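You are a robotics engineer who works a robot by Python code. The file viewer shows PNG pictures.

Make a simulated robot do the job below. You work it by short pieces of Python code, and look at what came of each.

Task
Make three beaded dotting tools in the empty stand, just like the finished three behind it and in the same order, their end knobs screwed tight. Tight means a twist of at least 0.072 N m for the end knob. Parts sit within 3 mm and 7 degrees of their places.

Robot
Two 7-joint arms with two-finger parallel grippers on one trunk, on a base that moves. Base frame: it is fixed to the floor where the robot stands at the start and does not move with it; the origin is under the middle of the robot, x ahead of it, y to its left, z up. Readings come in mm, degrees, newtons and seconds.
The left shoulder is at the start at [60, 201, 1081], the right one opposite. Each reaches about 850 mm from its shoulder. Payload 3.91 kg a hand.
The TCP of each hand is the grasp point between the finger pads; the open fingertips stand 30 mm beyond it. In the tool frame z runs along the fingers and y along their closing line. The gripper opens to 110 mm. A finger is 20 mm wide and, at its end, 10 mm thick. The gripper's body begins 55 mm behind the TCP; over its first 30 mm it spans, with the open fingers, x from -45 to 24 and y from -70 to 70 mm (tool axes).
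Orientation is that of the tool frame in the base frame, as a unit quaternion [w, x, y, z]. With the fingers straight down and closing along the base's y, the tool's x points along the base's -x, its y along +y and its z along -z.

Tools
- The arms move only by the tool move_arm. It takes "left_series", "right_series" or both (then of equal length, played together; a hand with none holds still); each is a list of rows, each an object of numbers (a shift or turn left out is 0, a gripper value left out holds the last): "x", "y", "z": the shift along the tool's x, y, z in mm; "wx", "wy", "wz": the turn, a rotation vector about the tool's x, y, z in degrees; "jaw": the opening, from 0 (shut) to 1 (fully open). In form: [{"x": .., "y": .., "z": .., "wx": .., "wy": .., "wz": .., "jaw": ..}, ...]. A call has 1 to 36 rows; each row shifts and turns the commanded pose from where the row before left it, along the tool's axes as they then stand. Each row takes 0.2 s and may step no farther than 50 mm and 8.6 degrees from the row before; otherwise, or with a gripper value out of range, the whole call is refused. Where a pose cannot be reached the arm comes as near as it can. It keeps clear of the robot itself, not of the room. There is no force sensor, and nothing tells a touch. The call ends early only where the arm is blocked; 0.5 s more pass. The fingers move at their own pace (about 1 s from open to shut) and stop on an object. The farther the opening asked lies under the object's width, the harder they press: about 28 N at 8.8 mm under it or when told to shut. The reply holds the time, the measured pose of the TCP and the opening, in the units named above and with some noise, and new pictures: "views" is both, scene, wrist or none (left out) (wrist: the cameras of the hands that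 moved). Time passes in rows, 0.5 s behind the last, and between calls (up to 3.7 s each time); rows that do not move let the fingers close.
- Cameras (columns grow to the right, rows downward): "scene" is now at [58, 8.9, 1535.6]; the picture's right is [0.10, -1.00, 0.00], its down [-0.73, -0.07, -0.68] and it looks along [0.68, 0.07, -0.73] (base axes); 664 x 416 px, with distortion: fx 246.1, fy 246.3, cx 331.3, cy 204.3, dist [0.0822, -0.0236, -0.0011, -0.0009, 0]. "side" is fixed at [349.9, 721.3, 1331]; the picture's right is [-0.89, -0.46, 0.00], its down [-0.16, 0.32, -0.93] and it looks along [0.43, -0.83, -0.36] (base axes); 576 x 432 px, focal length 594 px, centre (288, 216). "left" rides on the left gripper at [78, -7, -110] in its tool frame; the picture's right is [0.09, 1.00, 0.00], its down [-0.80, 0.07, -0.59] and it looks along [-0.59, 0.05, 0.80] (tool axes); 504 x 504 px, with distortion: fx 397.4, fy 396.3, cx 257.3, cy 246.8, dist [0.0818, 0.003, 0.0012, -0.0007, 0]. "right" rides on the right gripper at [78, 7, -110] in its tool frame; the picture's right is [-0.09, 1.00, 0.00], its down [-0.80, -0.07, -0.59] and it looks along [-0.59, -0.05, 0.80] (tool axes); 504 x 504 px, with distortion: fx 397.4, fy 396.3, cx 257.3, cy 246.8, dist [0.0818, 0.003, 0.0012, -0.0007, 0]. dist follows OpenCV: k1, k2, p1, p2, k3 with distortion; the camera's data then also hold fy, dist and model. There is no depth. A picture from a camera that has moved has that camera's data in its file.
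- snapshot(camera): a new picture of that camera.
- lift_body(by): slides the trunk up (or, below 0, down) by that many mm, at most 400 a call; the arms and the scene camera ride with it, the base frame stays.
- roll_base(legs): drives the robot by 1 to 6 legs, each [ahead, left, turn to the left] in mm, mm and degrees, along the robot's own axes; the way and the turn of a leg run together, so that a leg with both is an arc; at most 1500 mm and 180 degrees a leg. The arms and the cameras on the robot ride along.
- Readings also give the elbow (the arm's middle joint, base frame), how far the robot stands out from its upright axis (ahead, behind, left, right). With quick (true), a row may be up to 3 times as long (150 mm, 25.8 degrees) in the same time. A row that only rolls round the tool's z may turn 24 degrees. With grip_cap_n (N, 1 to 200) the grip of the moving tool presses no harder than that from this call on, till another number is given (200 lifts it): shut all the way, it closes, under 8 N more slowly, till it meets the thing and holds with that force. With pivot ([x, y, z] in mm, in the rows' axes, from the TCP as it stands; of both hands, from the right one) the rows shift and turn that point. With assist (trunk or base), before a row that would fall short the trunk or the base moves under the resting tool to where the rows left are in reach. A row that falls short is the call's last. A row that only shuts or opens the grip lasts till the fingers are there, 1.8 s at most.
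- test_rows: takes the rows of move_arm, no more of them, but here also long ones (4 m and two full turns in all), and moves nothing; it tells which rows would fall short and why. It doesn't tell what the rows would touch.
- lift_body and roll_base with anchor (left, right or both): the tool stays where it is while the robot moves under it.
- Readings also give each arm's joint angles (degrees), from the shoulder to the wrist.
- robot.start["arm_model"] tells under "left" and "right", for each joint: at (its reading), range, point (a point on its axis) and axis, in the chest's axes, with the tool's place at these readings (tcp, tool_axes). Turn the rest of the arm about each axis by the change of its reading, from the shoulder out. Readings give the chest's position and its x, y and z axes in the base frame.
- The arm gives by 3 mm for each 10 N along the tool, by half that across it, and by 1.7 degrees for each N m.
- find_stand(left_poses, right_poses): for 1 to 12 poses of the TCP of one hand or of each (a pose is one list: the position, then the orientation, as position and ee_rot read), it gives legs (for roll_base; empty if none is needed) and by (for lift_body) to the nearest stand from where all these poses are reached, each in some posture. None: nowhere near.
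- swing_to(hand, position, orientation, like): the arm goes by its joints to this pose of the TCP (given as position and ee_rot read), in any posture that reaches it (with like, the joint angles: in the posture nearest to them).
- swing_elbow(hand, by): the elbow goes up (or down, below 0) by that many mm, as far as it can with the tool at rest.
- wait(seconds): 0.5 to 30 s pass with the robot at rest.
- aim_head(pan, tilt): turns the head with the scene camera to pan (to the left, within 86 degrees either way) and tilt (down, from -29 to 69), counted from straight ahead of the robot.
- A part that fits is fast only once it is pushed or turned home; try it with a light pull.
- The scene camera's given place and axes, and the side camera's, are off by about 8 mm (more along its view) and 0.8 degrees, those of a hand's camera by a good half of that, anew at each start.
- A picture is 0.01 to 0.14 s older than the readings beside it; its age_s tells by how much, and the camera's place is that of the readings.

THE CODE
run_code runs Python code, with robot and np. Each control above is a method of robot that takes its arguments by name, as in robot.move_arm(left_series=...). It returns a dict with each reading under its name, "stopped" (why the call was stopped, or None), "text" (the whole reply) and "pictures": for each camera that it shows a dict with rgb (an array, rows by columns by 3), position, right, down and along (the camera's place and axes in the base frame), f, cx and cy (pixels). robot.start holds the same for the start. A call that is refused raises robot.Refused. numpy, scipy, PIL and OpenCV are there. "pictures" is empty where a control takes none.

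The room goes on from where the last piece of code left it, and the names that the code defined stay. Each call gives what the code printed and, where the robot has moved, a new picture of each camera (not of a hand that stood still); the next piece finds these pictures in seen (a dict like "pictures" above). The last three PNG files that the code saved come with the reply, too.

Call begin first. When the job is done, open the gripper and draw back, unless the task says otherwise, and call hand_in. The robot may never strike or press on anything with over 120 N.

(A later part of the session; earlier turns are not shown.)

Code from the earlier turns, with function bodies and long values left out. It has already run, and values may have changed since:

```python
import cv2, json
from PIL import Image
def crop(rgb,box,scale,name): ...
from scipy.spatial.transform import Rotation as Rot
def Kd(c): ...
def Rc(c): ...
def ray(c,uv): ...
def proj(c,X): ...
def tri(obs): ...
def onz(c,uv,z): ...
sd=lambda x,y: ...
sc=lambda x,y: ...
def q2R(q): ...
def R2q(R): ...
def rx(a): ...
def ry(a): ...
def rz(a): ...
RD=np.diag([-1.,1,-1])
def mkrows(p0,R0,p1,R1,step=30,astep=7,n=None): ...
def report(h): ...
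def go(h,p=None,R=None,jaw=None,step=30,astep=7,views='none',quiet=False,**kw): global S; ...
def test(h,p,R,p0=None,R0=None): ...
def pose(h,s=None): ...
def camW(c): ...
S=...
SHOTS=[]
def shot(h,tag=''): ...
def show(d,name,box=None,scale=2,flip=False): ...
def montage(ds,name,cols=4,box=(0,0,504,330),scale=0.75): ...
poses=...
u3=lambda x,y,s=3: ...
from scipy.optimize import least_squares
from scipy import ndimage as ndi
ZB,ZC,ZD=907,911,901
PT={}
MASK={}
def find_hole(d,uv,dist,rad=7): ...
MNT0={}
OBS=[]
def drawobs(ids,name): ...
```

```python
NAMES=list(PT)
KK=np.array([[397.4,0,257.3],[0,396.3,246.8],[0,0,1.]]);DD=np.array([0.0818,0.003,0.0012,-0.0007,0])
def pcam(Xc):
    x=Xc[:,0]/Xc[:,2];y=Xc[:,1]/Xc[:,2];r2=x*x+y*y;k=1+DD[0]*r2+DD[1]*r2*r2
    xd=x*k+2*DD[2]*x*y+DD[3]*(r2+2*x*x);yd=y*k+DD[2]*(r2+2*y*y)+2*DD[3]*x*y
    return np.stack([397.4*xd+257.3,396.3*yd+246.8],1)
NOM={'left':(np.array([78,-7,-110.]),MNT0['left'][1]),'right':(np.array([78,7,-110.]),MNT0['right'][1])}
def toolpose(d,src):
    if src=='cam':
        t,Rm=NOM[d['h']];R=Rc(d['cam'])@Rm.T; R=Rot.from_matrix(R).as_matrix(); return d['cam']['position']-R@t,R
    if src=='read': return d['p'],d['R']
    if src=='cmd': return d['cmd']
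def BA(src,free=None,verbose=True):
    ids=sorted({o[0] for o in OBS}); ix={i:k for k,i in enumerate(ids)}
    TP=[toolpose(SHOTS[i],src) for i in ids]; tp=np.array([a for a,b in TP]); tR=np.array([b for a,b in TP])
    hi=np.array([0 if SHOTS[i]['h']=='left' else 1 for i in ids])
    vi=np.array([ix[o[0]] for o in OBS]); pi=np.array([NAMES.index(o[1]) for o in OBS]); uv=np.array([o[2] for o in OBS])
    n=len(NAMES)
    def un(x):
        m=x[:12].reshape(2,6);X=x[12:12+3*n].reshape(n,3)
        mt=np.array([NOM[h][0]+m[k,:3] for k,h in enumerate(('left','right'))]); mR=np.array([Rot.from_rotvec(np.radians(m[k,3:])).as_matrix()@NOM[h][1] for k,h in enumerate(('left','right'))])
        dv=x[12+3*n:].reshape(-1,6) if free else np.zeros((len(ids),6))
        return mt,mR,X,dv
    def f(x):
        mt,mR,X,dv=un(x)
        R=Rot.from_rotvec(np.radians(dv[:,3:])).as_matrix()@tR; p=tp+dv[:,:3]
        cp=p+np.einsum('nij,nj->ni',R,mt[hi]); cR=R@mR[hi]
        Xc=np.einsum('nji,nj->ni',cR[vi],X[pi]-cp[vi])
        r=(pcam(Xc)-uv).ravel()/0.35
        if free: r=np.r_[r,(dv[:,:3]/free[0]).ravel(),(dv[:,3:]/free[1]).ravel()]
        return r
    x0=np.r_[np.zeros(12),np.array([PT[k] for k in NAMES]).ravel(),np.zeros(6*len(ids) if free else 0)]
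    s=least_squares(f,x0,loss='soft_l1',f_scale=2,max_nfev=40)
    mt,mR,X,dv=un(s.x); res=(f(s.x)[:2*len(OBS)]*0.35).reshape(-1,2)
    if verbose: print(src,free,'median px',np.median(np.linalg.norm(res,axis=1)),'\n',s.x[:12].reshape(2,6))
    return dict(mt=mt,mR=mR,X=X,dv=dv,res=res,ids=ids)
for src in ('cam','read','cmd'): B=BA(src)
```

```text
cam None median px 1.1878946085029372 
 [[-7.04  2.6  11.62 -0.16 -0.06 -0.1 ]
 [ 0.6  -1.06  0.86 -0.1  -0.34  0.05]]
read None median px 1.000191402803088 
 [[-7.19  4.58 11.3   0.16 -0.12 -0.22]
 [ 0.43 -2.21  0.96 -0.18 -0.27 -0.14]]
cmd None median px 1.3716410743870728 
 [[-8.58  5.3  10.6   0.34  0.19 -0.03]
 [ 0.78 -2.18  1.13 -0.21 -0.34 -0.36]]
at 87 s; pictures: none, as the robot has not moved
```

```python
HI={'left':0,'right':1}
def mkcam(h,p,R,B_=None):
    B_=B_ or B
    cR=R@B_['mR'][HI[h]]
    return dict(position=p+R@B_['mt'][HI[h]],right=cR[:,0],down=cR[:,1],along=cR[:,2],f=397.4,fy=396.3,cx=257.3,cy=246.8,dist=DD)
B=BA('cam')
for k,n in enumerate(NAMES): PT[n]=B['X'][k]
def detect(d,c,rad=6,names=None):
    out=[]
    for n in (names or PT):
        X=PT[n]
        dist=(X-c['position'])@c['along']
        if dist<50: continue
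        uv=proj(c,X)[0]
        if not(10<uv[0]<494 and 10<uv[1]<494) or MASK[d['h']][int(uv[1]),int(uv[0])]: continue
        f=find_hole(d,uv,dist,rad=rad)
        if f is not None: out.append((d['i'],n,f,f-uv))
    return out
OBS=[]
for d in SHOTS: OBS+=detect(d,mkcam(d['h'],*toolpose(d,'cam')),rad=7)
print(len(OBS))
B=BA('cam',free=(1.0,0.15))
r=np.linalg.norm(B['res'],axis=1); OBS=[o for o,e in zip(OBS,r) if e<1.3]; print(len(OBS))
B=BA('cam',free=(1.0,0.15))
E={s:[] for s in ('cam','read','cmd')}
for k,i in enumerate(B['ids']):
    d=SHOTS[i]; p,R=toolpose(d,'cam'); pt=p+B['dv'][k,:3]; Rt=Rot.from_rotvec(np.radians(B['dv'][k,3:])).as_matrix()@R
    d['true']=(pt,Rt)
    for s in E:
        a,b=toolpose(d,s);E[s].append(np.r_[pt-a,np.degrees(Rot.from_matrix(Rt@b.T).as_rotvec())])
    print(i,sum(o[0]==i for o in OBS),E['cam'][-1],E['read'][-1][:3],E['cmd'][-1][:3])
for s in E: print(s,np.std(E[s],0))
for k,n in enumerate(NAMES): print(n,B['X'][k])
```

```text
cam None median px 1.1878946085029372 
 [[-7.04  2.6  11.62 -0.16 -0.06 -0.1 ]
 [ 0.6  -1.06  0.86 -0.1  -0.34  0.05]]
410
cam (1.0, 0.15) median px 0.10530495908679965 
 [[-8.63  3.97 12.79 -0.03  0.13 -0.02]
 [-0.38 -0.61  1.58 -0.04 -0.22  0.11]]
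410
cam (1.0, 0.15) median px 0.10530495908679965 
 [[-8.63  3.97 12.79 -0.03  0.13 -0.02]
 [-0.38 -0.61  1.58 -0.04 -0.22  0.11]]
0 13 [ 0.11  0.24 -0.84  0.02  0.04 -0.  ] [0.15 0.09 0.28] [-0.02  0.27 -1.92]
1 7 [ 0.33  0.21  0.21  0.03  0.   -0.03] [ 0.09 -0.56 -0.95] [ 3.01 -0.79 -1.35]
2 7 [-0.95  0.32  0.79  0.06 -0.01 -0.  ] [ 0.63 -1.27  0.32] [ 0.19  0.26 -1.68]
3 7 [ 0.53  0.88 -0.87 -0.01 -0.02 -0.04] [-0.98 -0.58 -0.07] [-1.13 -0.18 -1.07]
4 8 [-0.84 -0.02 -0.61 -0.04  0.12  0.01] [ 0.5  -0.51  0.07] [ 0.8  -1.13 -1.03]
5 9 [-0.24 -0.11 -0.23  0.01 -0.   -0.08] [-0.75 -0.19 -0.77] [ 0.12 -1.89 -2.67]
6 9 [-0.02  0.43  0.16  0.   -0.04  0.01] [-0.37 -0.37 -0.14] [ 0.13 -0.52 -0.74]
7 8 [-0.25 -0.46 -0.39 -0.04 -0.    0.05] [-0.5   0.48  0.41] [-0.25 -0.16 -0.79]
8 11 [ 0.53  0.34  0.15 -0.    0.01  0.06] [ 1.03 -0.57 -0.16] [ 1.49  0.68 -1.16]
9 9 [ 1.39 -0.51 -0.05 -0.03 -0.06 -0.07] [ 0.86  0.15 -1.12] [ 0.17  0.75 -1.82]
10 10 [ 0.72  0.43  0.56  0.02 -0.03 -0.07] [-0.08 -0.4  -0.25] [ 0.5  -0.18 -0.65]
11 8 [ 0.17 -0.57  0.66  0.04 -0.    0.04] [-1.43 -0.23  0.33] [-0.71  0.42 -0.77]
12 7 [-0.51 -0.1  -0.39  0.03 -0.04 -0.02] [0.16 0.02 0.04] [ 0.58  1.01 -1.56]
13 6 [-0.01  1.03 -1.25  0.07 -0.01  0.04] [-0.04  2.26  0.38] [ 0.07  1.86 -1.42]
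14 8 [-1.06 -0.43 -0.19  0.01  0.04  0.05] [ 0.34  0.18 -0.38] [ 0.37  1.33 -1.88]
15 8 [-0.    0.03 -0.14 -0.03  0.02  0.03] [-0.4  -0.3  -0.79] [ 0.64  0.2  -2.29]
16 8 [ 0.13  0.4   0.52  0.03 -0.02 -0.06] [-1.49  0.23 -0.97] [ 1.09  1.28 -0.77]
17 14 [-0.16 -0.53  0.98 -0.03 -0.04 -0.01] [-0.86 -0.98 -0.12] [ 0.61  0.7  -1.52]
18 7 [ 0.77  0.68 -0.47  0.01  0.01  0.06] [-0.65 -1.5  -0.33] [ 0.54  0.65 -2.03]
19 14 [ 1.    0.19  0.05 -0.04 -0.04 -0.01] [ 0.11 -0.39 -0.37] [-0.4   2.22 -1.17]
20 13 [ 0.02  0.16  0.17  0.02 -0.08 -0.  ] [ 0.2  -0.39  0.77] [0.77 0.68 1.07]
21 8 [-0.02  0.69 -0.09  0.05 -0.02 -0.01] [-0.15 -0.4   0.89] [ 1.26  2.28 -1.01]
22 12 [-0.42  0.55  0.2  -0.05  0.03 -0.03] [ 0.21 -0.15  0.28] [ 1.63 -0.15  0.68]
23 10 [ 0.89 -0.87  0.66 -0.06 -0.05  0.06] [ 0.8   1.74 -1.56] [ 0.49  0.81 -1.86]
24 6 [-0.87 -0.38 -0.74  0.    0.09 -0.02] [0.53 1.19 0.29] [ 2.53 -0.05  0.29]
25 8 [ 0.21  0.13 -0.9   0.08  0.03 -0.06] [1.97 0.69 1.2 ] [ 0.89 -1.65 -1.1 ]
26 7 [ 0.27 -0.81  0.75 -0.06 -0.08 -0.06] [0.98 1.12 0.01] [ 1.33 -0.49  0.01]
27 8 [-0.01 -0.58  0.44 -0.   -0.    0.03] [-0.4   1.68  0.04] [ 1.76 -0.8   0.04]
28 10 [-0.2  -0.88 -0.42 -0.1   0.02 -0.08] [ 0.35  1.17 -0.33] [ 2.51  0.2  -0.33]
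29 10 [ 0.22 -0.76 -0.3  -0.02 -0.02 -0.09] [1.11 0.09 1.22] [ 1.29 -1.23 -0.38]
30 9 [-1.66 -0.72  0.2  -0.05 -0.05  0.01] [-0.77  1.25  0.  ] [ 1.37 -0.29 -0.1 ]
31 11 [ 0.02 -0.04 -0.19  0.05  0.02  0.07] [0.34 0.36 0.56] [ 0.87 -0.37 -1.34]
32 8 [-0.37 -0.99  0.39 -0.09  0.02  0.05] [ 0.4   0.65 -0.16] [ 2.11 -0.05  0.34]
33 8 [ 0.56 -0.45  0.16 -0.05 -0.    0.02] [1.18 0.36 1.2 ] [ 1.95 -0.12 -0.2 ]
34 11 [ 0.61 -0.45  0.2   0.02 -0.04 -0.03] [1.02 0.29 0.37] [-0.36  0.21 -0.63]
35 12 [ 0.07 -0.32  0.06 -0.01  0.06 -0.  ] [ 0.16 -0.27  0.43] [ 1.57  0.1  -0.37]
36 11 [-0.28  0.52 -0.17 -0.01  0.04  0.13] [-0.3   0.27  1.27] [0.44 0.34 0.57]
37 9 [ 0.67 -0.35  0.29  0.   -0.04 -0.  ] [ 0.96  1.46 -0.13] [ 1.39  0.37 -0.13]
38 7 [-0.48 -0.13  0.53  0.    0.02 -0.17] [-0.55  1.01  0.28] [-0.02  0.98  0.48]
39 7 [-0.63  0.97  0.57  0.07  0.    0.14] [-0.07  1.6  -0.45] [ 0.75  0.56 -0.25]
40 10 [-0.03 -0.   -0.3  -0.01 -0.03  0.07] [1.02 0.27 0.4 ] [1.29 0.48 0.4 ]
41 9 [-0.25 -0.28 -0.72 -0.01  0.04 -0.11] [1.35 0.11 0.61] [1.25 0.06 0.61]
42 11 [ 0.7   0.85  0.16  0.01 -0.01 -0.01] [ 1.32 -0.02  0.6 ] [1.41 0.07 0.3 ]
43 11 [-1.18  1.74 -0.01  0.07  0.07  0.11] [1.22 0.26 0.27] [ 1.27 -0.07 -0.13]
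44 6 [ 0.23  0.36  0.22  0.02 -0.01 -0.02] [ 1.01 -0.34 -0.21] [-0.2   0.8  -0.31]
cam [0.61 0.59 0.5  0.04 0.04 0.06]
read [0.77 0.81 0.62 0.06 0.08 0.06]
cmd [0.87 0.86 0.89 0.14 0.15 0.12]
purple_ball [614.    97.13 905.09]
yellow_disc [636.99  60.27 899.01]
pink_disc [635.51 162.77 897.94]
green_discA [631.85 226.78 898.02]
purple_disc [679.   238.37 898.07]
pink_ballA [674.67 -10.68 905.1 ]
blue_ball [678.89  59.95 905.27]
white_cyl [679.54 139.81 909.14]
white_ballA [706.21 102.55 905.08]
white_ballB [719.24 168.64 904.98]
pink_cyl [733.28 -13.53 909.24]
green_cyl [789.35 145.19 909.44]
green_discB [804.3  175.95 898.29]
green_ball [646.85 307.3  904.83]
pink_ballB [679.05 279.24 904.85]
white_discA [691.37 324.18 897.84]
white_discB [730.31 285.67 897.97]
purple_cyl [548.53   2.33 909.56]
at 87 s; pictures: none, as the robot has not moved
```

```python
for k,n in enumerate(NAMES): PT[n]=B['X'][k]
for d in SHOTS: d['c']=mkcam(d['h'],*d['true'])
# edge fitting helper: model segments -> subpixel edge points
def samp(img,uv):
    return ndi.map_coordinates(img,[uv[...,1],uv[...,0]],order=1,mode='nearest')
def edgepts(img,c,A,Bp,n=8,rad=4,sign=0,t0=0.15,t1=0.85):
    ts=np.linspace(t0,t1,n); X=A+np.outer(ts,Bp-A); uv=proj(c,X)
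    dv=uv[-1]-uv[0]; dv/=np.linalg.norm(dv); nv=np.array([-dv[1],dv[0]])
    s=np.arange(-rad,rad+.01,.25)
    out=[]
    for t,u in zip(ts,uv):
        pr=np.mean([samp(img,u+np.outer(s,nv)+k*dv) for k in (-1,0,1)],0)
        g=ndi.gaussian_filter1d(pr,2,order=1)
        g=np.abs(g) if sign==0 else g*sign
        j=g.argmax()
        if 0<j<len(s)-1:
            o=(g[j-1]-g[j+1])/(2*(g[j-1]-2*g[j]+g[j+1]))
            out.append((t,u+nv*(s[j]+o*.25),nv,g[j]))
    return out
c27=SHOTS[27]['c']
f4=lambda x,y:(160+(x+.5)/4-.5,(y+.5)/4-.5)
m=lambda x,y,col,row:((x-378*col+.5)/.75-.5,(y-248*row+.5)/.75-.5)
print(tri([(c27,f4(203,228)),(SHOTS[21]['c'],m(462,1325,1,5)),(SHOTS[38]['c'],m(994,869,2,3))]))
print(tri([(c27,f4(672,277)),(SHOTS[21]['c'],m(534,1320,1,5)),(SHOTS[38]['c'],m(981,932,2,3))]))
print(tri([(c27,f4(1134,315)),(SHOTS[21]['c'],m(606,1314,1,5)),(SHOTS[38]['c'],m(971,979,2,3))]))
for a,b in [((430,616),(575,683)),((455,712),(583,742)),((482,817),(597,811)),((1030,571),(957,655)),((1018,672),(953,717)),((1010,781),(948,788))]:
    print(tri([(SHOTS[1]['c'],u3(*a)),(SHOTS[0]['c'],u3(*b))]))
```

```text
(array([573.87, 218.49, 934.14]), [np.float64(0.024377154979016078), np.float64(0.2056970537581004), np.float64(0.22982147713075535)])
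(array([574.4 , 273.89, 933.92]), [np.float64(0.24585948170812613), np.float64(0.3130052677676708), np.float64(0.14114889309775958)])
(array([575.1 , 329.25, 932.87]), [np.float64(0.2630689846091583), np.float64(0.30620692315838755), np.float64(0.1051010713362222)])
(array([756.87,   9.91, 907.75]), [np.float64(0.191093727482604), np.float64(0.19109372748287648)])
(array([783.53,   6.58, 901.55]), [np.float64(0.2272167559995989), np.float64(0.2272167559999049)])
(array([808.34,   7.25, 906.45]), [np.float64(0.25643860409009134), np.float64(0.2564386040901699)])
(array([760.67, 125.11, 902.6 ]), [np.float64(0.051071012186051166), np.float64(0.05107101218596716)])
(array([787.  , 124.46, 897.98]), [np.float64(0.036159646544491726), np.float64(0.03615964654463403)])
(array([805.99, 121.32, 910.34]), [np.float64(0.14195290020577847), np.float64(0.1419529002058172)])
at 87 s; pictures: none, as the robot has not moved
```

```python
def sq(x):
    cx,cy,z,a,th=x; R=rz(th)
    return [np.array([cx,cy,z])+R@np.array([sx*a/2,sy*a/2,0]) for sx,sy in ((-1,-1),(1,-1),(1,1),(-1,1))]
def gray(d): return d['rgb'].astype(np.float32).mean(2)
def visible(d,uv,m=8):
    uv=np.atleast_2d(uv)
    return all(m<u<503-m and m<v<503-m and not MASK[d['h']][int(v),int(u)] for u,v in uv)
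def segres(c,A,Bp,pts):
    X=A+np.outer([p[0] for p in pts],Bp-A); uv=proj(c,X)
    return [ (u-p[1])@p[2] for u,p in zip(uv,pts)]
HOLE=[]
for x in ([573.9,218.5,934,10,0],[574.4,273.9,934,10,0],[575.1,329.2,934,10,0]):
    x=np.array(x,float)
    for it in range(2):
        data=[]
        for d in SHOTS:
            C=sq(x)
            if (C[0]-d['c']['position'])@d['c']['along']<50 or not visible(d,proj(d['c'],C)): continue
            g=gray(d)
            for k in range(4):
                pts=edgepts(g,d['c'],C[k],C[(k+1)%4],n=4,rad=3 if it==0 else 2,t0=.25,t1=.75)
                if pts: data.append((d['c'],k,pts))
        def f(x):
            C=sq(x); return np.concatenate([segres(c,C[k],C[(k+1)%4],pts) for c,k,pts in data])
        s=least_squares(f,x,loss='soft_l1',f_scale=.3); x=s.x
    print(x,len(data),np.median(np.abs(s.fun))); HOLE.append(x)
go('left',[560,400,1150],RD)
go('right',[640,60,1080],RD)
go('right',[740,60,985],rz(60)@RD,jaw=1); a=shot('right','rods')
go('right',[770,75,965],rz(0)@RD); b=shot('right','rods')
go('right',[730,75,975],ry(-20)@RD); c=shot('right','rods')
show(a,'a.png',(0,0,504,330),3);show(b,'b.png',(0,0,504,330),3);show(c,'c.png',(0,0,504,330),3)
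```

```text
[574.02 218.57 933.99  10.43  -0.42] 56 0.14499440082040982
[574.4  273.65 933.95  10.45  -0.53] 40 0.11851909469068182
[574.83 328.8  933.72  10.52  -0.49] 28 0.09374154210682384
left p [ 558.39  400.69 1148.5 ] err [-1.61  0.69 -1.5 ] rot [-0.11 -0.12 -0.29] w 110.1 q [-29.1, 3.5, -18.0, 100.0, -18.8, 81.0, 14.5] stopped: None
right p [ 640.82   59.88 1078.2 ] err [ 0.82 -0.12 -1.8 ] rot [ 0.12 -0.11 -0.06] w 110.0 q [-26.6, 26.3, -7.5, 91.2, -16.6, 70.3, 26.2] stopped: None
right p [741.41  58.91 983.4 ] err [ 1.41 -1.09 -1.6 ] rot [-0.06  0.09  0.18] w 110.0 q [-11.4, 46.6, 3.8, 74.4, -24.5, 66.3, -34.6] stopped: None
right p [770.26  74.31 965.3 ] err [ 0.26 -0.69  0.3 ] rot [0.11 0.01 0.05] w 110.0 q [-18.3, 53.7, -8.9, 65.8, -13.6, 65.9, 18.8] stopped: None
right p [729.23  75.71 975.6 ] err [-0.77  0.71  0.6 ] rot [-0.01 -0.23 -0.09] w 110.0 q [-29.2, 40.0, -17.3, 95.2, -24.0, 34.0, 32.2] stopped: None
at 96 s; pictures: scene, right, left, side, a.png, b.png, c.png
```

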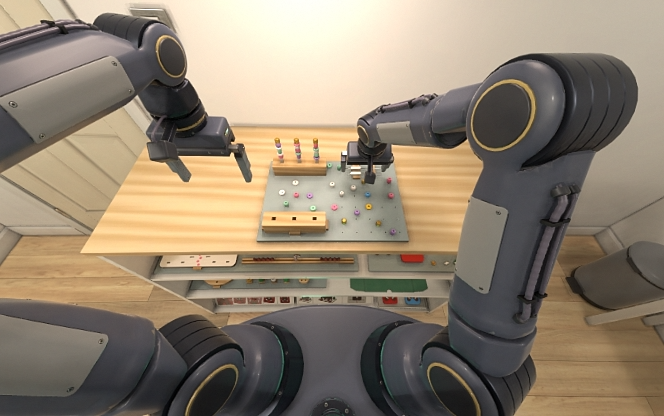

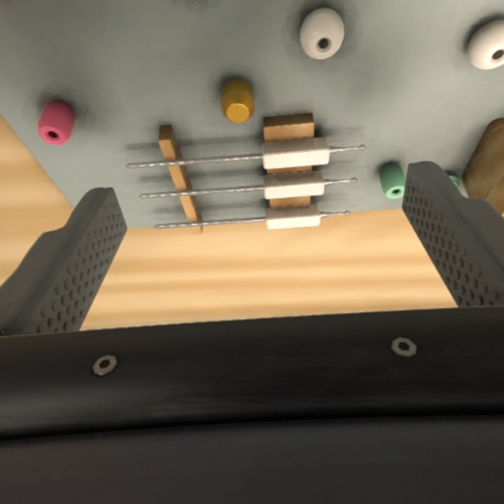

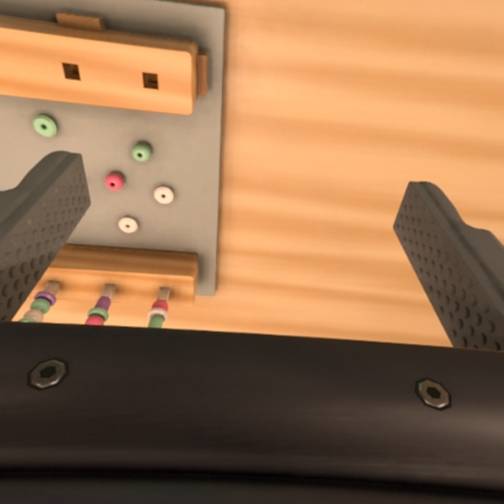

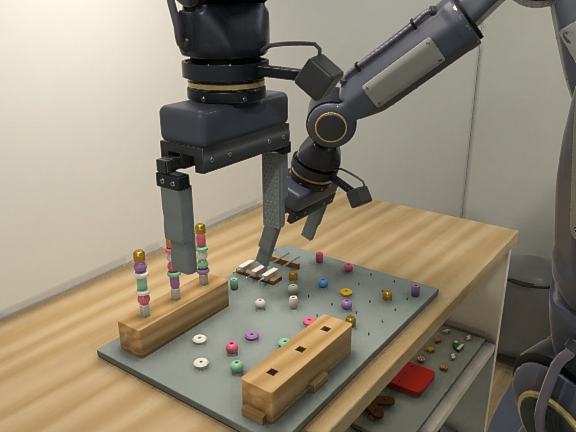

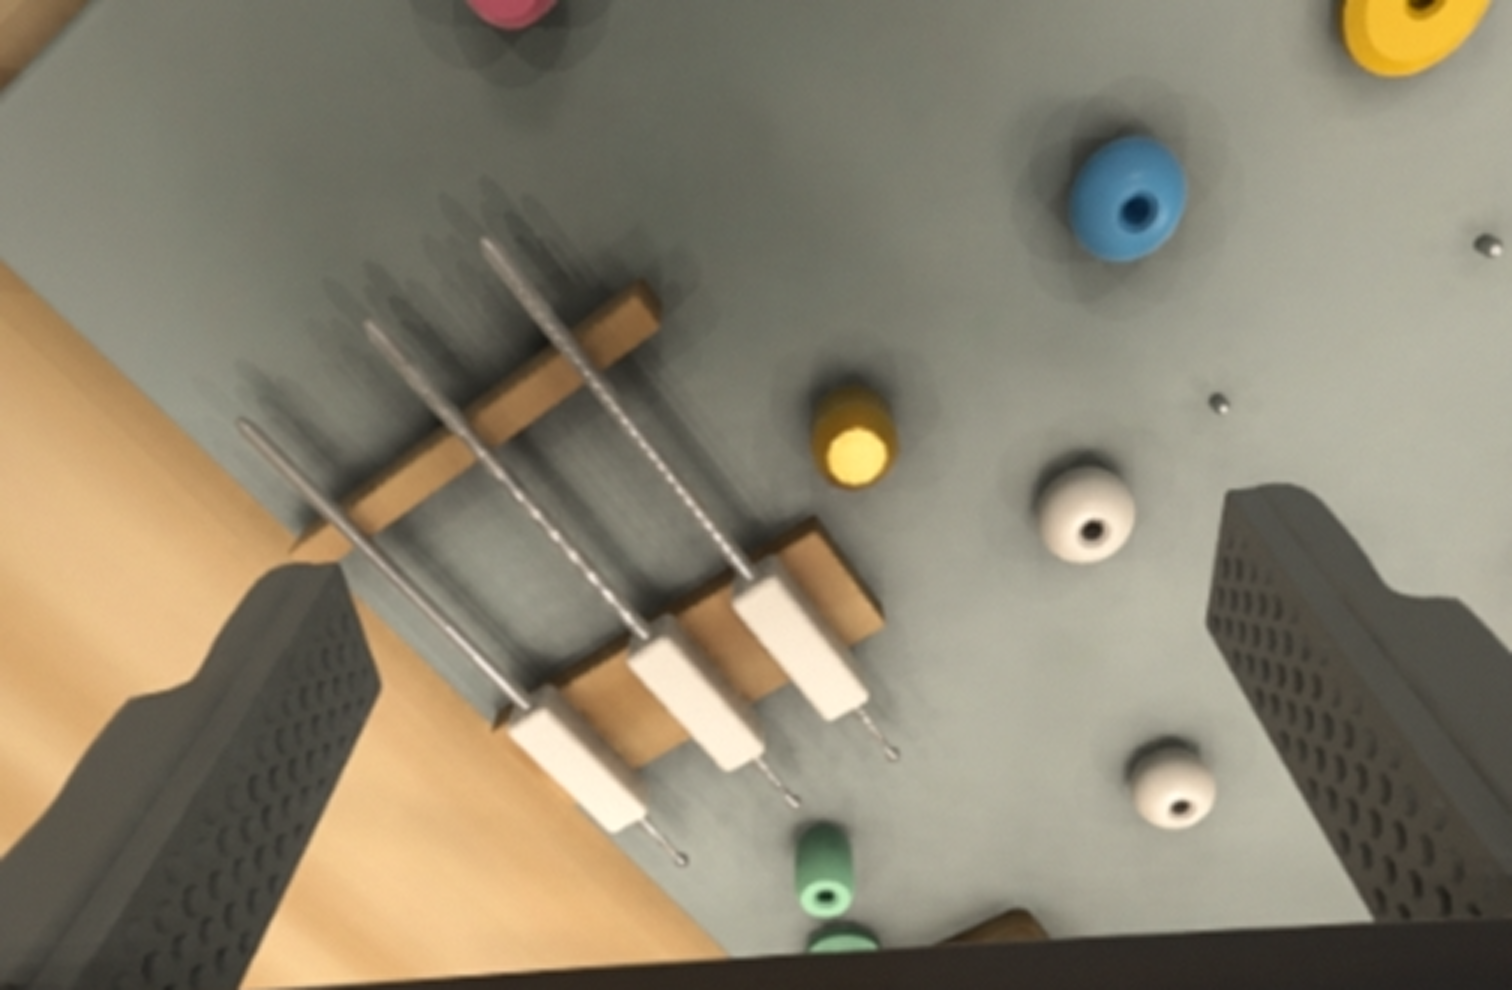

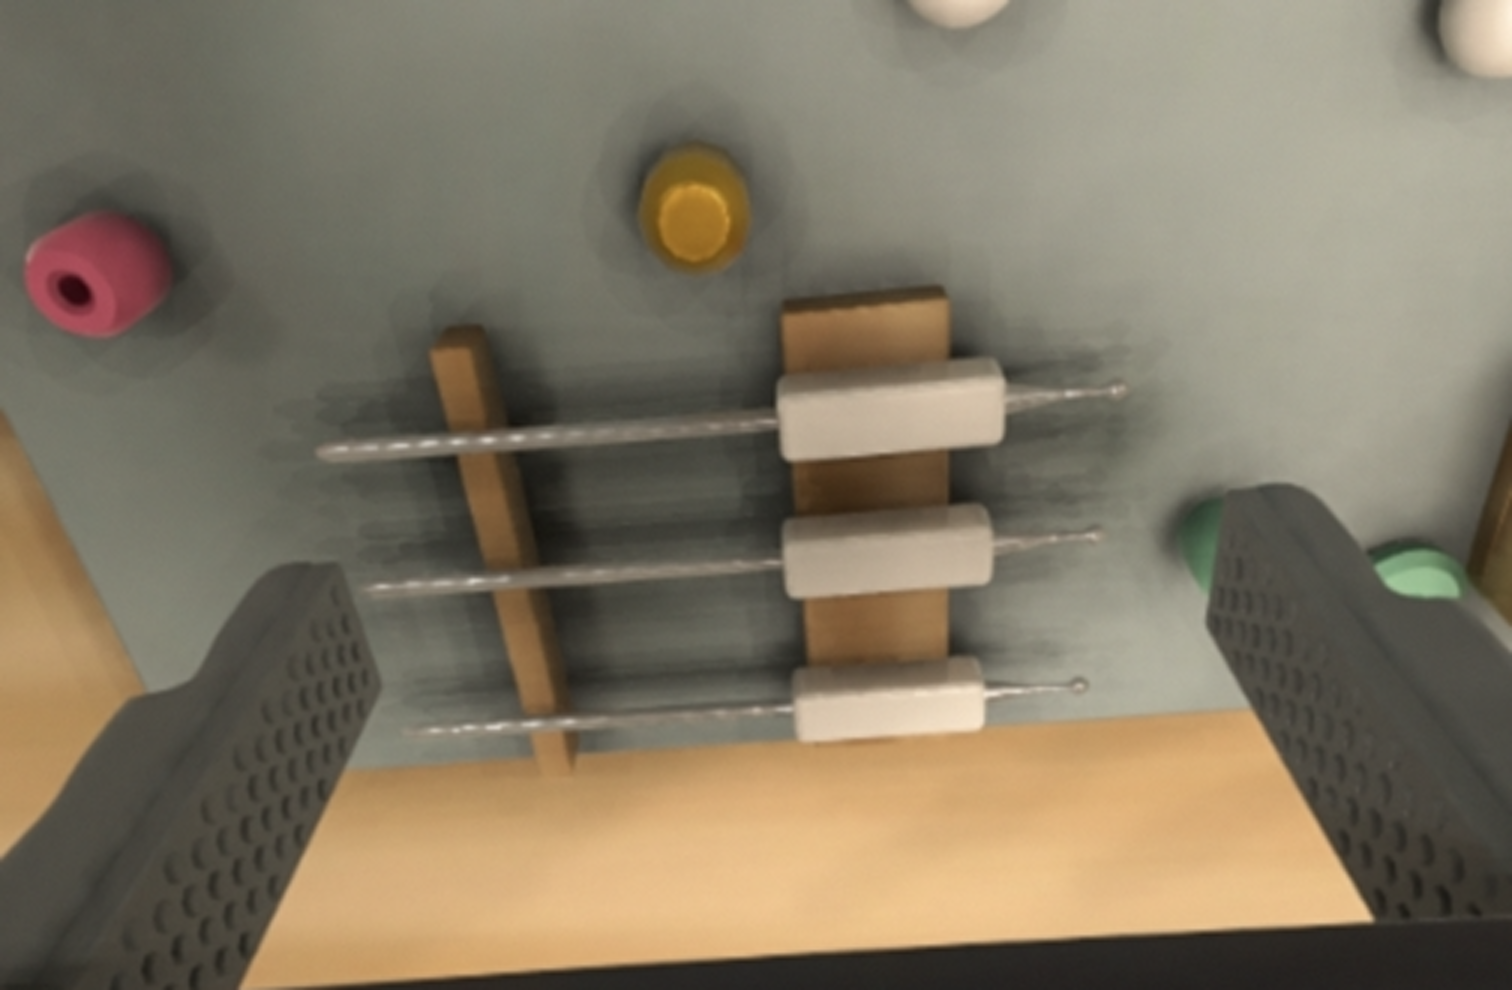

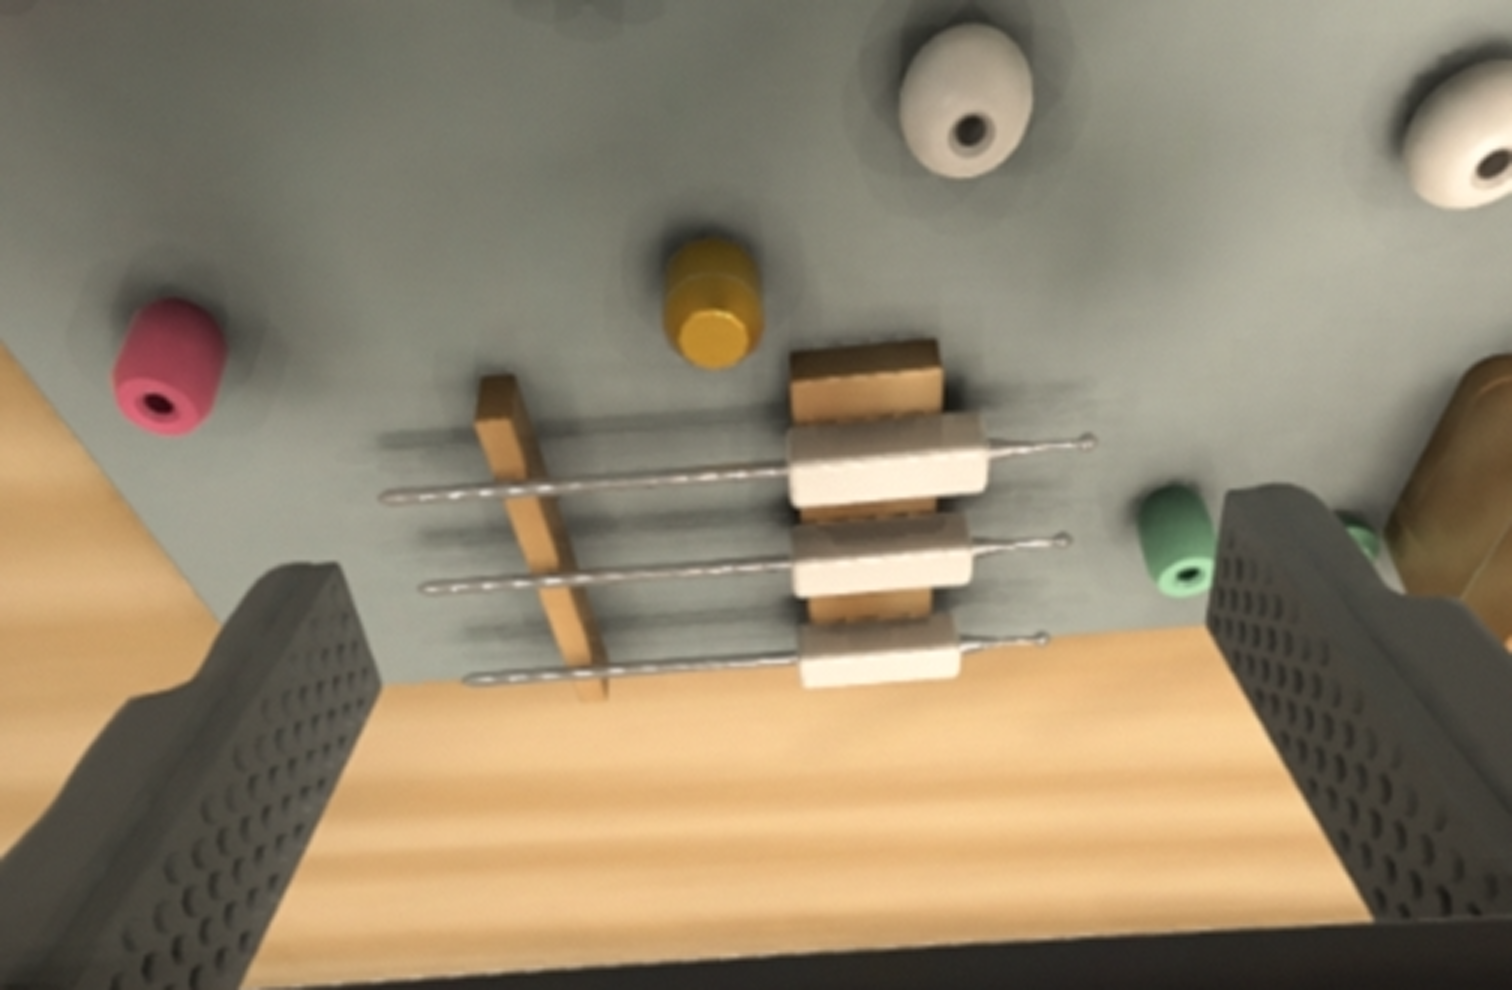

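```python
PRESENT=set(PT)
HOLEFREE=[True,True,True]
def gmask(d):
    return MASK[d['h']]
def locate(d,verbose=True,extra=None,skip=()):
    h=d['h']; p0,R0=toolpose(d,'cam'); 
    pr=(0.65*p0+0.35*d['p'])
    def mk(x): return pr+x[:3],Rot.from_rotvec(np.radians(x[3:])).as_matrix()@R0
    x=np.zeros(6); g=gray(d)
    for it in range(2):
        c=mkcam(h,*mk(x))
        ob=detect(d,c,rad=6 if it==0 else 3,names=[n for n in PRESENT if n not in skip]) if PRESENT else []
        ed=[]
        for j in range(3):
            if not HOLEFREE[j] or ('h%d'%j) in skip: continue
            C=sq(HOLE[j])
            if (C[0]-c['position'])@c['along']<50 or not visible(d,proj(c,C)): continue
            for k in range(4):
                pts=edgepts(g,c,C[k],C[(k+1)%4],n=3,rad=4 if it==0 else 2,t0=.3,t1=.7)
                if pts: ed.append((C[k],C[(k+1)%4],pts))
        def f(x):
            c=mkcam(h,*mk(x)); r=[x[:3]/0.55,x[3:]/0.06]
            if ob: r.append((proj(c,[PT[o[1]] for o in ob])-[o[2] for o in ob]).ravel()/0.2)
            for A,Bp,pts in ed: r.append(np.array(segres(c,A,Bp,pts))/0.45)
            return np.concatenate(r)
        s=least_squares(f,x,loss='cauchy' if it else 'soft_l1',f_scale=2.5); x=s.x
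    d['true']=mk(x); d['c']=mkcam(h,*d['true'])
    sd=np.sqrt(np.diag(np.linalg.inv(s.jac.T@s.jac)))
    d['sd']=sd
    if verbose: print('loc',d['i'],h,'n',len(ob),len(ed),'x',x,'sd',sd[:3],'rms',np.sqrt(np.mean(s.fun[6:]**2)) if len(s.fun)>6 else None,'true-cmd',d['true'][0]-d['cmd'][0])
    return d['true']
for i in (45,46,47): locate(SHOTS[i])
A_,B_,C_,D_=[SHOTS[i]['c'] for i in (45,46,47,1)]
def T(*a):
    X,e=tri([(c,u3(*uv)) for c,uv in zip((A_,B_,C_,D_),a) if uv]); return X,np.array(e)
print('tips',T((484,238),(317,453),(379,498),(429,617)),T((367,322),None,(417,590),(454,712)),T((240,421),(402,733),(463,681),(481,817)),sep='\n')
print('balls',T((893,753),(1119,389),(1089,441),(1029,571)),T((794,800),(1094,534),(1063,541),(1017,672)),T((682,859),(1079,685),(1043,638),(1009,781)),sep='\n')
print('handle0 top corners',T((733,604),(782,461),(792,508),(778,623)),T((828,720),(1004,442),(987,493),(944,610)),T((868,700),(1005,388),(989,455),(945,569)),T((769,586),(780,406),(790,469),(776,583)),sep='\n')
print('knob',T((856,456),(695,221),(712,339),(713,464)))
print('rest',T((882,617),(949,300),(943,366),(901,506)),T((812,530),(783,313),(791,379),(778,516)))
```

```text
loc 45 right n 4 0 x [ 0.87 -0.45 -0.46 -0.03 -0.02 -0.03] sd [0.11 0.13 0.23] rms 0.5676872909117031 true-cmd [ 1.53 -1.48 -1.74]
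loc 46 right n 1 0 x [-0.18  0.11 -0.11  0.    0.   -0.  ] sd [0.16 0.29 0.48] rms 0.042945450996257274 true-cmd [ 0.29 -0.15  0.34]
loc 47 right n 3 0 x [ 0.9  -0.71 -1.22 -0.04  0.01  0.01] sd [0.1  0.09 0.12] rms 0.3275427371635489 true-cmd [ 0.06 -0.67 -0.13]
tips
(array([758.59,   8.38, 905.22]), array([0.08, 0.29, 0.16, 0.2 ]))
(array([781.46,   7.22, 905.18]), array([0.12, 0.42, 0.4 ]))
(array([809.26,   6.65, 905.79]), array([0.22, 0.4 , 0.28, 0.08]))
balls
(array([759.71, 124.79, 904.43]), array([0.37, 0.48, 0.19, 0.17]))
(array([782.21, 123.07, 905.09]), array([0.41, 0.25, 0.25, 0.11]))
(array([810.42, 122.49, 905.1 ]), array([0.19, 0.36, 0.17, 0.4 ]))
handle0 top corners
(array([763.21,  76.28, 910.33]), array([0.13, 0.25, 0.14, 0.13]))
(array([764.08, 108.04, 909.17]), array([0.54, 0.36, 0.46, 0.18]))
(array([755.43, 107.99, 909.6 ]), array([0.46, 0.61, 0.4 , 0.55]))
(array([755.47,  76.75, 909.62]), array([0.87, 0.12, 0.38, 0.62]))
knob (array([731.52,  67.39, 906.6 ]), array([0.17, 0.45, 0.31, 0.04]))
rest (array([747.04, 101.34, 897.66]), array([0.88, 0.48, 0.62, 0.14])) (array([746.76,  77.8 , 898.28]), array([0.3 , 0.43, 0.19, 0.11]))
at 96 s; pictures: none, as the robot has not moved
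```

```python
def tcam(h): return mkcam(h,np.zeros(3),np.eye(3))
def jaw(h,w,cap=None):
    global S
    kw={} if cap is None else dict(grip_cap_n=cap)
    S=robot.move_arm(**{h+'_series':[{'jaw':float(w)/110}]},**kw); return S[h+'_width']
def overlay(d,c,segs=(),pts=(),box=(0,0,504,330),scale=3,flip=False):
    x0,y0,x1,y1=[int(round(v)) for v in box]
    rgb=cv2.copyMakeBorder(d['rgb'],200,200,200,200,cv2.BORDER_CONSTANT)
    im=cv2.resize(rgb[y0+200:y1+200,x0+200:x1+200],None,fx=scale,fy=scale,interpolation=cv2.INTER_CUBIC).copy()
    tr=lambda uv:tuple(int(round(v*16)) for v in ((uv-[x0,y0]+.5)*scale-.5))
    for sg in segs:
        col=sg[2] if len(sg)>2 else (255,0,0)
        uv=proj(c,np.linspace(sg[0],sg[1],4))
        for k in range(3): cv2.line(im,tr(uv[k]),tr(uv[k+1]),col,1,cv2.LINE_AA,4)
    for X in pts:
        cv2.circle(im,tr(proj(c,X)[0]),40,(0,0,255),1,cv2.LINE_AA,4)
    return im[::-1,::-1].copy() if flip else im
def save(im,name): Image.fromarray(np.ascontiguousarray(im)).save(name)
def fingersegs(w,p=np.zeros(3),R=np.eye(3),col=(255,0,0)):
    out=[]
    for s in (-1,1):
        P=lambda x,y,z:p+R@np.array([x,s*(w/2+y),z])
        out+=[(P(10,0,30),P(-10,0,30),col),(P(10,0,30),P(10,0,0),col),(P(-10,0,30),P(-10,0,0),col),(P(10,0,30),P(10,10,30),col)]
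    return out
go('right',[660,60,1020],RD)
ims=[]
for w in (110,40,14,0):
    wr=jaw('right',w); d=shot('right','fing'); print(wr)
    ims.append(overlay(d,tcam('right'),fingersegs(wr),box=(60,130,460,340) if w>100 else (160,150,360,255),scale=3 if w>100 else 6))
save(np.vstack(ims[:2]),'a.png');save(np.vstack(ims[2:]),'b.png')
```

```text
right p [ 660.97   58.62 1022.6 ] err [ 0.97 -1.38  2.6 ] rot [-0.11 -0.12 -0.06] w 110.0 q [-25.9, 33.1, -11.5, 92.1, -15.0, 61.6, 23.9] stopped: None
110.0
40.7
14.5
0.0
at 101 s; pictures: scene, right, side, a.png, b.png
```

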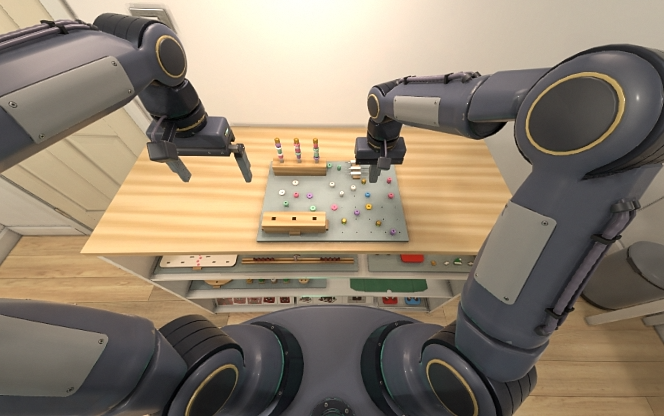

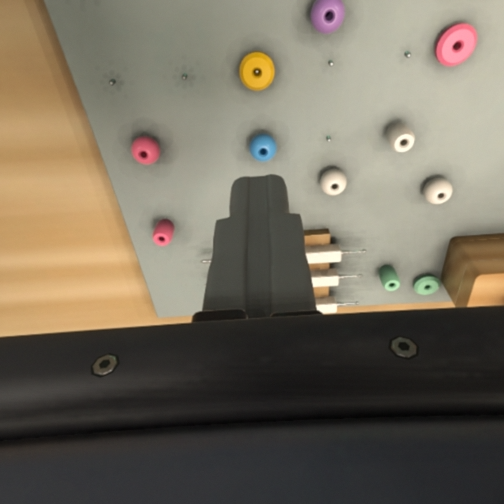

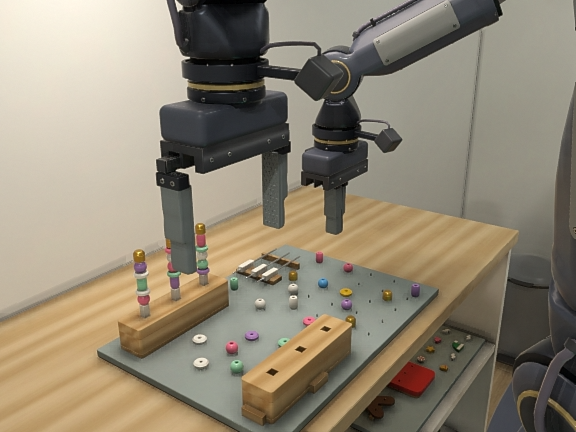

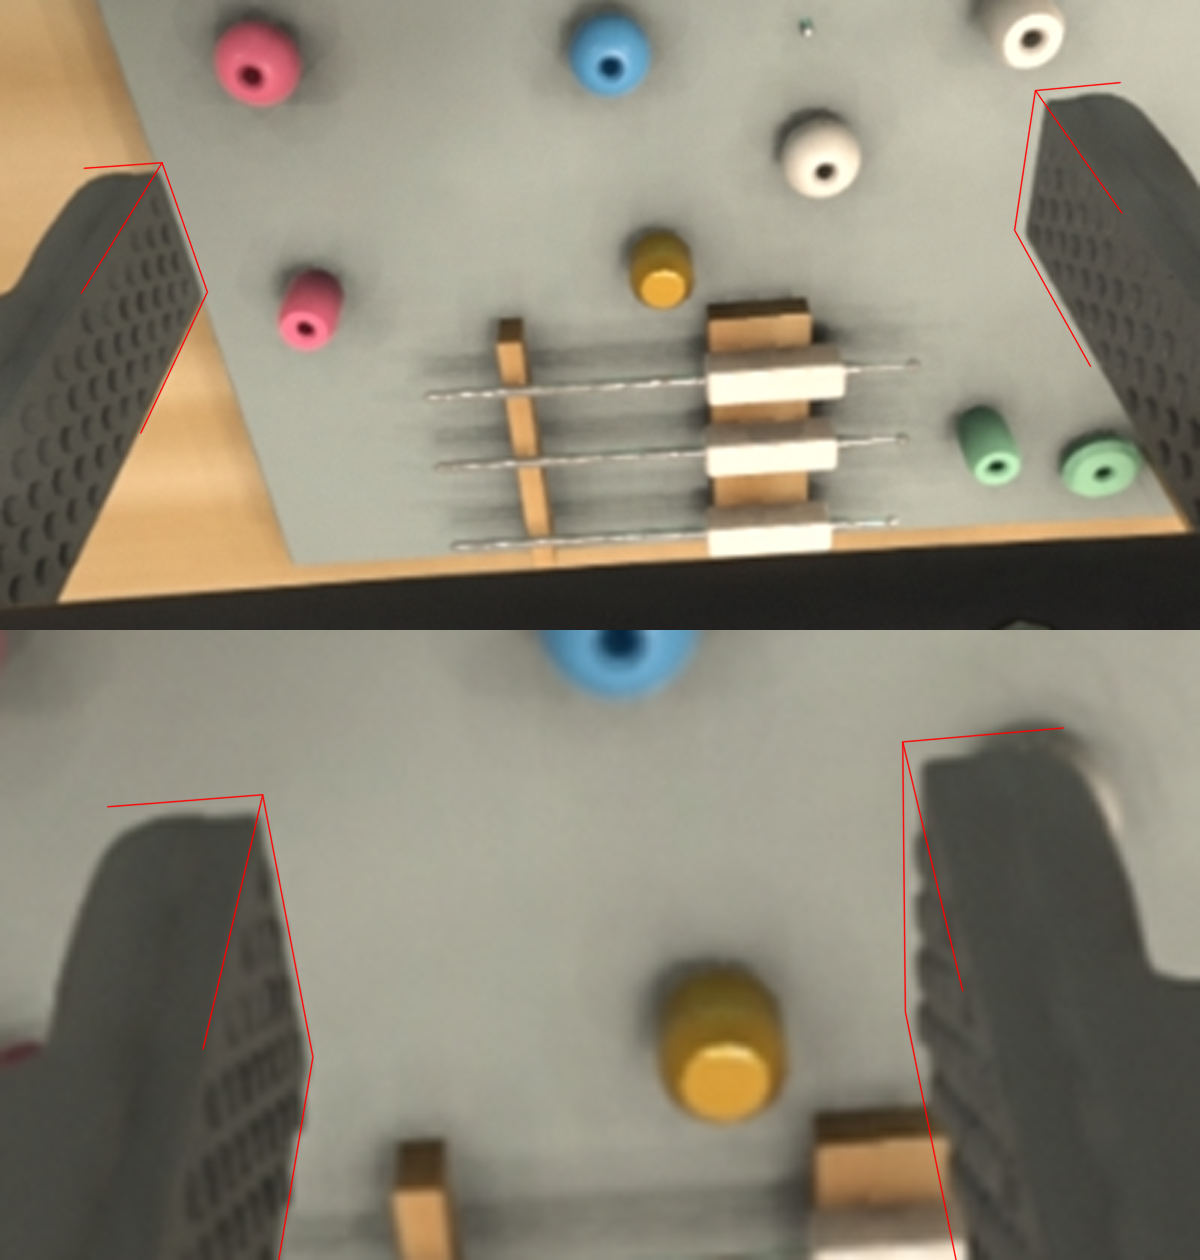

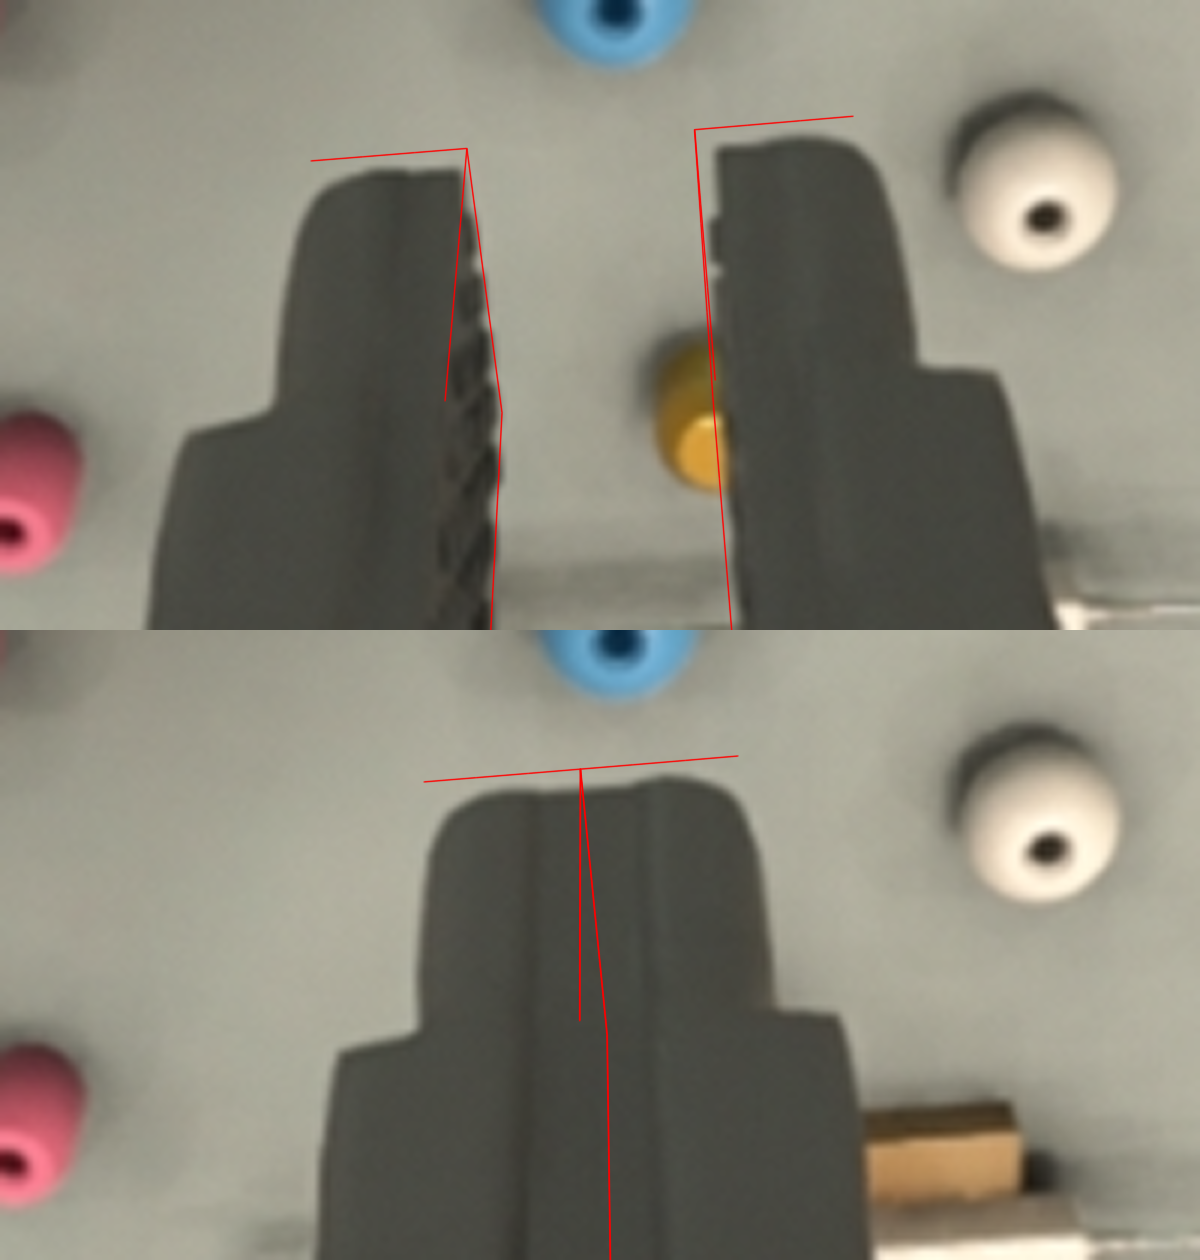

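```python
def gmask(d):
    if 'mask' in d: return d['mask']
    h=d['h']; c=tcam(h); m=np.zeros((504,504),np.uint8); w=d['w']
    for s in (-1,1):
        for (z0,z1,t,hw) in ((0,30,10,10),(-50,2,15,12)):
            X=[[x,s*(w/2+y),z] for x in(-hw,hw) for y in (0,t) for z in (z0,z1)]
            cv2.fillConvexPoly(m,cv2.convexHull(proj(c,X).astype(np.int32)),1)
    a,b=((338,305) if h=='right' else (320,350))
    cv2.fillConvexPoly(m,np.array([[0,a],[503,b],[503,503],[0,503]],np.int32),1)
    d['mask']=cv2.dilate(m,np.ones((13,13),np.uint8))>0
    return d['mask']
def visible(d,uv,m=8):
    M=gmask(d)
    return all(m<u<503-m and m<v<503-m and not M[int(v),int(u)] for u,v in np.atleast_2d(uv))
def detect(d,c,rad=6,names=None):
    out=[]
    for n in (names or PT):
        X=PT[n]; dist=(X-c['position'])@c['along']
        if dist<50: continue
        uv=proj(c,X)[0]
        if not visible(d,uv,10): continue
        v=c['position']-X
        if v[2]/np.linalg.norm(v)<0.35: continue
        f=find_hole(d,uv,dist,rad=rad)
        if f is not None: out.append((d['i'],n,f,f-uv))
    return out
ims=[]
for w in (110,14,0):
    wr=jaw('left',w); d=shot('left','fing'); print(wr)
    ims.append(overlay(d,tcam('left'),fingersegs(wr),box=(50,130,450,270) if w>100 else (150,140,350,220),scale=3 if w>100 else 6))
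save(np.vstack(ims),'a.png')
jaw('left',110)
go('right',[640,140,965],rz(90)@RD,jaw=20/110)
go('left',[640,330,1060],rz(-90)@ry(-20)@RD)
go('left',[640,255,1000])
dr=shot('right');dl=shot('left');locate(dr);locate(dl)
save(overlay(dl,dl['c'],fingersegs(dr['w'],*dr['true']),flip=True),'b.png')
```

```text
110.1
13.9
0.0
right p [640.43 139.71 965.  ] err [ 0.43 -0.29  0.  ] rot [-0.16 -0.01  0.24] w 20.3 q [-18.9, 42.3, 9.4, 94.4, -29.5, 56.9, -44.7] stopped: None
left p [ 640.44  330.15 1059.  ] err [ 0.44  0.15 -1.  ] rot [-0.17 -0.07 -0.21] w 110.0 q [-10.1, 21.1, -6.7, 96.5, 2.8, 62.2, -87.7] stopped: None
left p [641.51 254.99 999.6 ] err [ 1.51 -0.01 -0.4 ] rot [-0.08 -0.28 -0.01] w 110.0 q [-15.2, 30.2, -4.5, 100.6, 3.0, 49.0, -80.7] stopped: None
loc 55 right n 5 0 x [ 0.56  0.02 -1.35 -0.02  0.01 -0.05] sd [0.08 0.1  0.15] rms 0.7233523222317703 true-cmd [ 1.73 -0.77 -0.65]
loc 56 left n 10 4 x [ 1.22 -0.39 -0.33 -0.    0.03 -0.04] sd [0.11 0.09 0.13] rms 1.1719144168642737 true-cmd [ 2.59  0.12 -0.94]
at 113 s; pictures: scene, right, left, side, a.png, b.png
```

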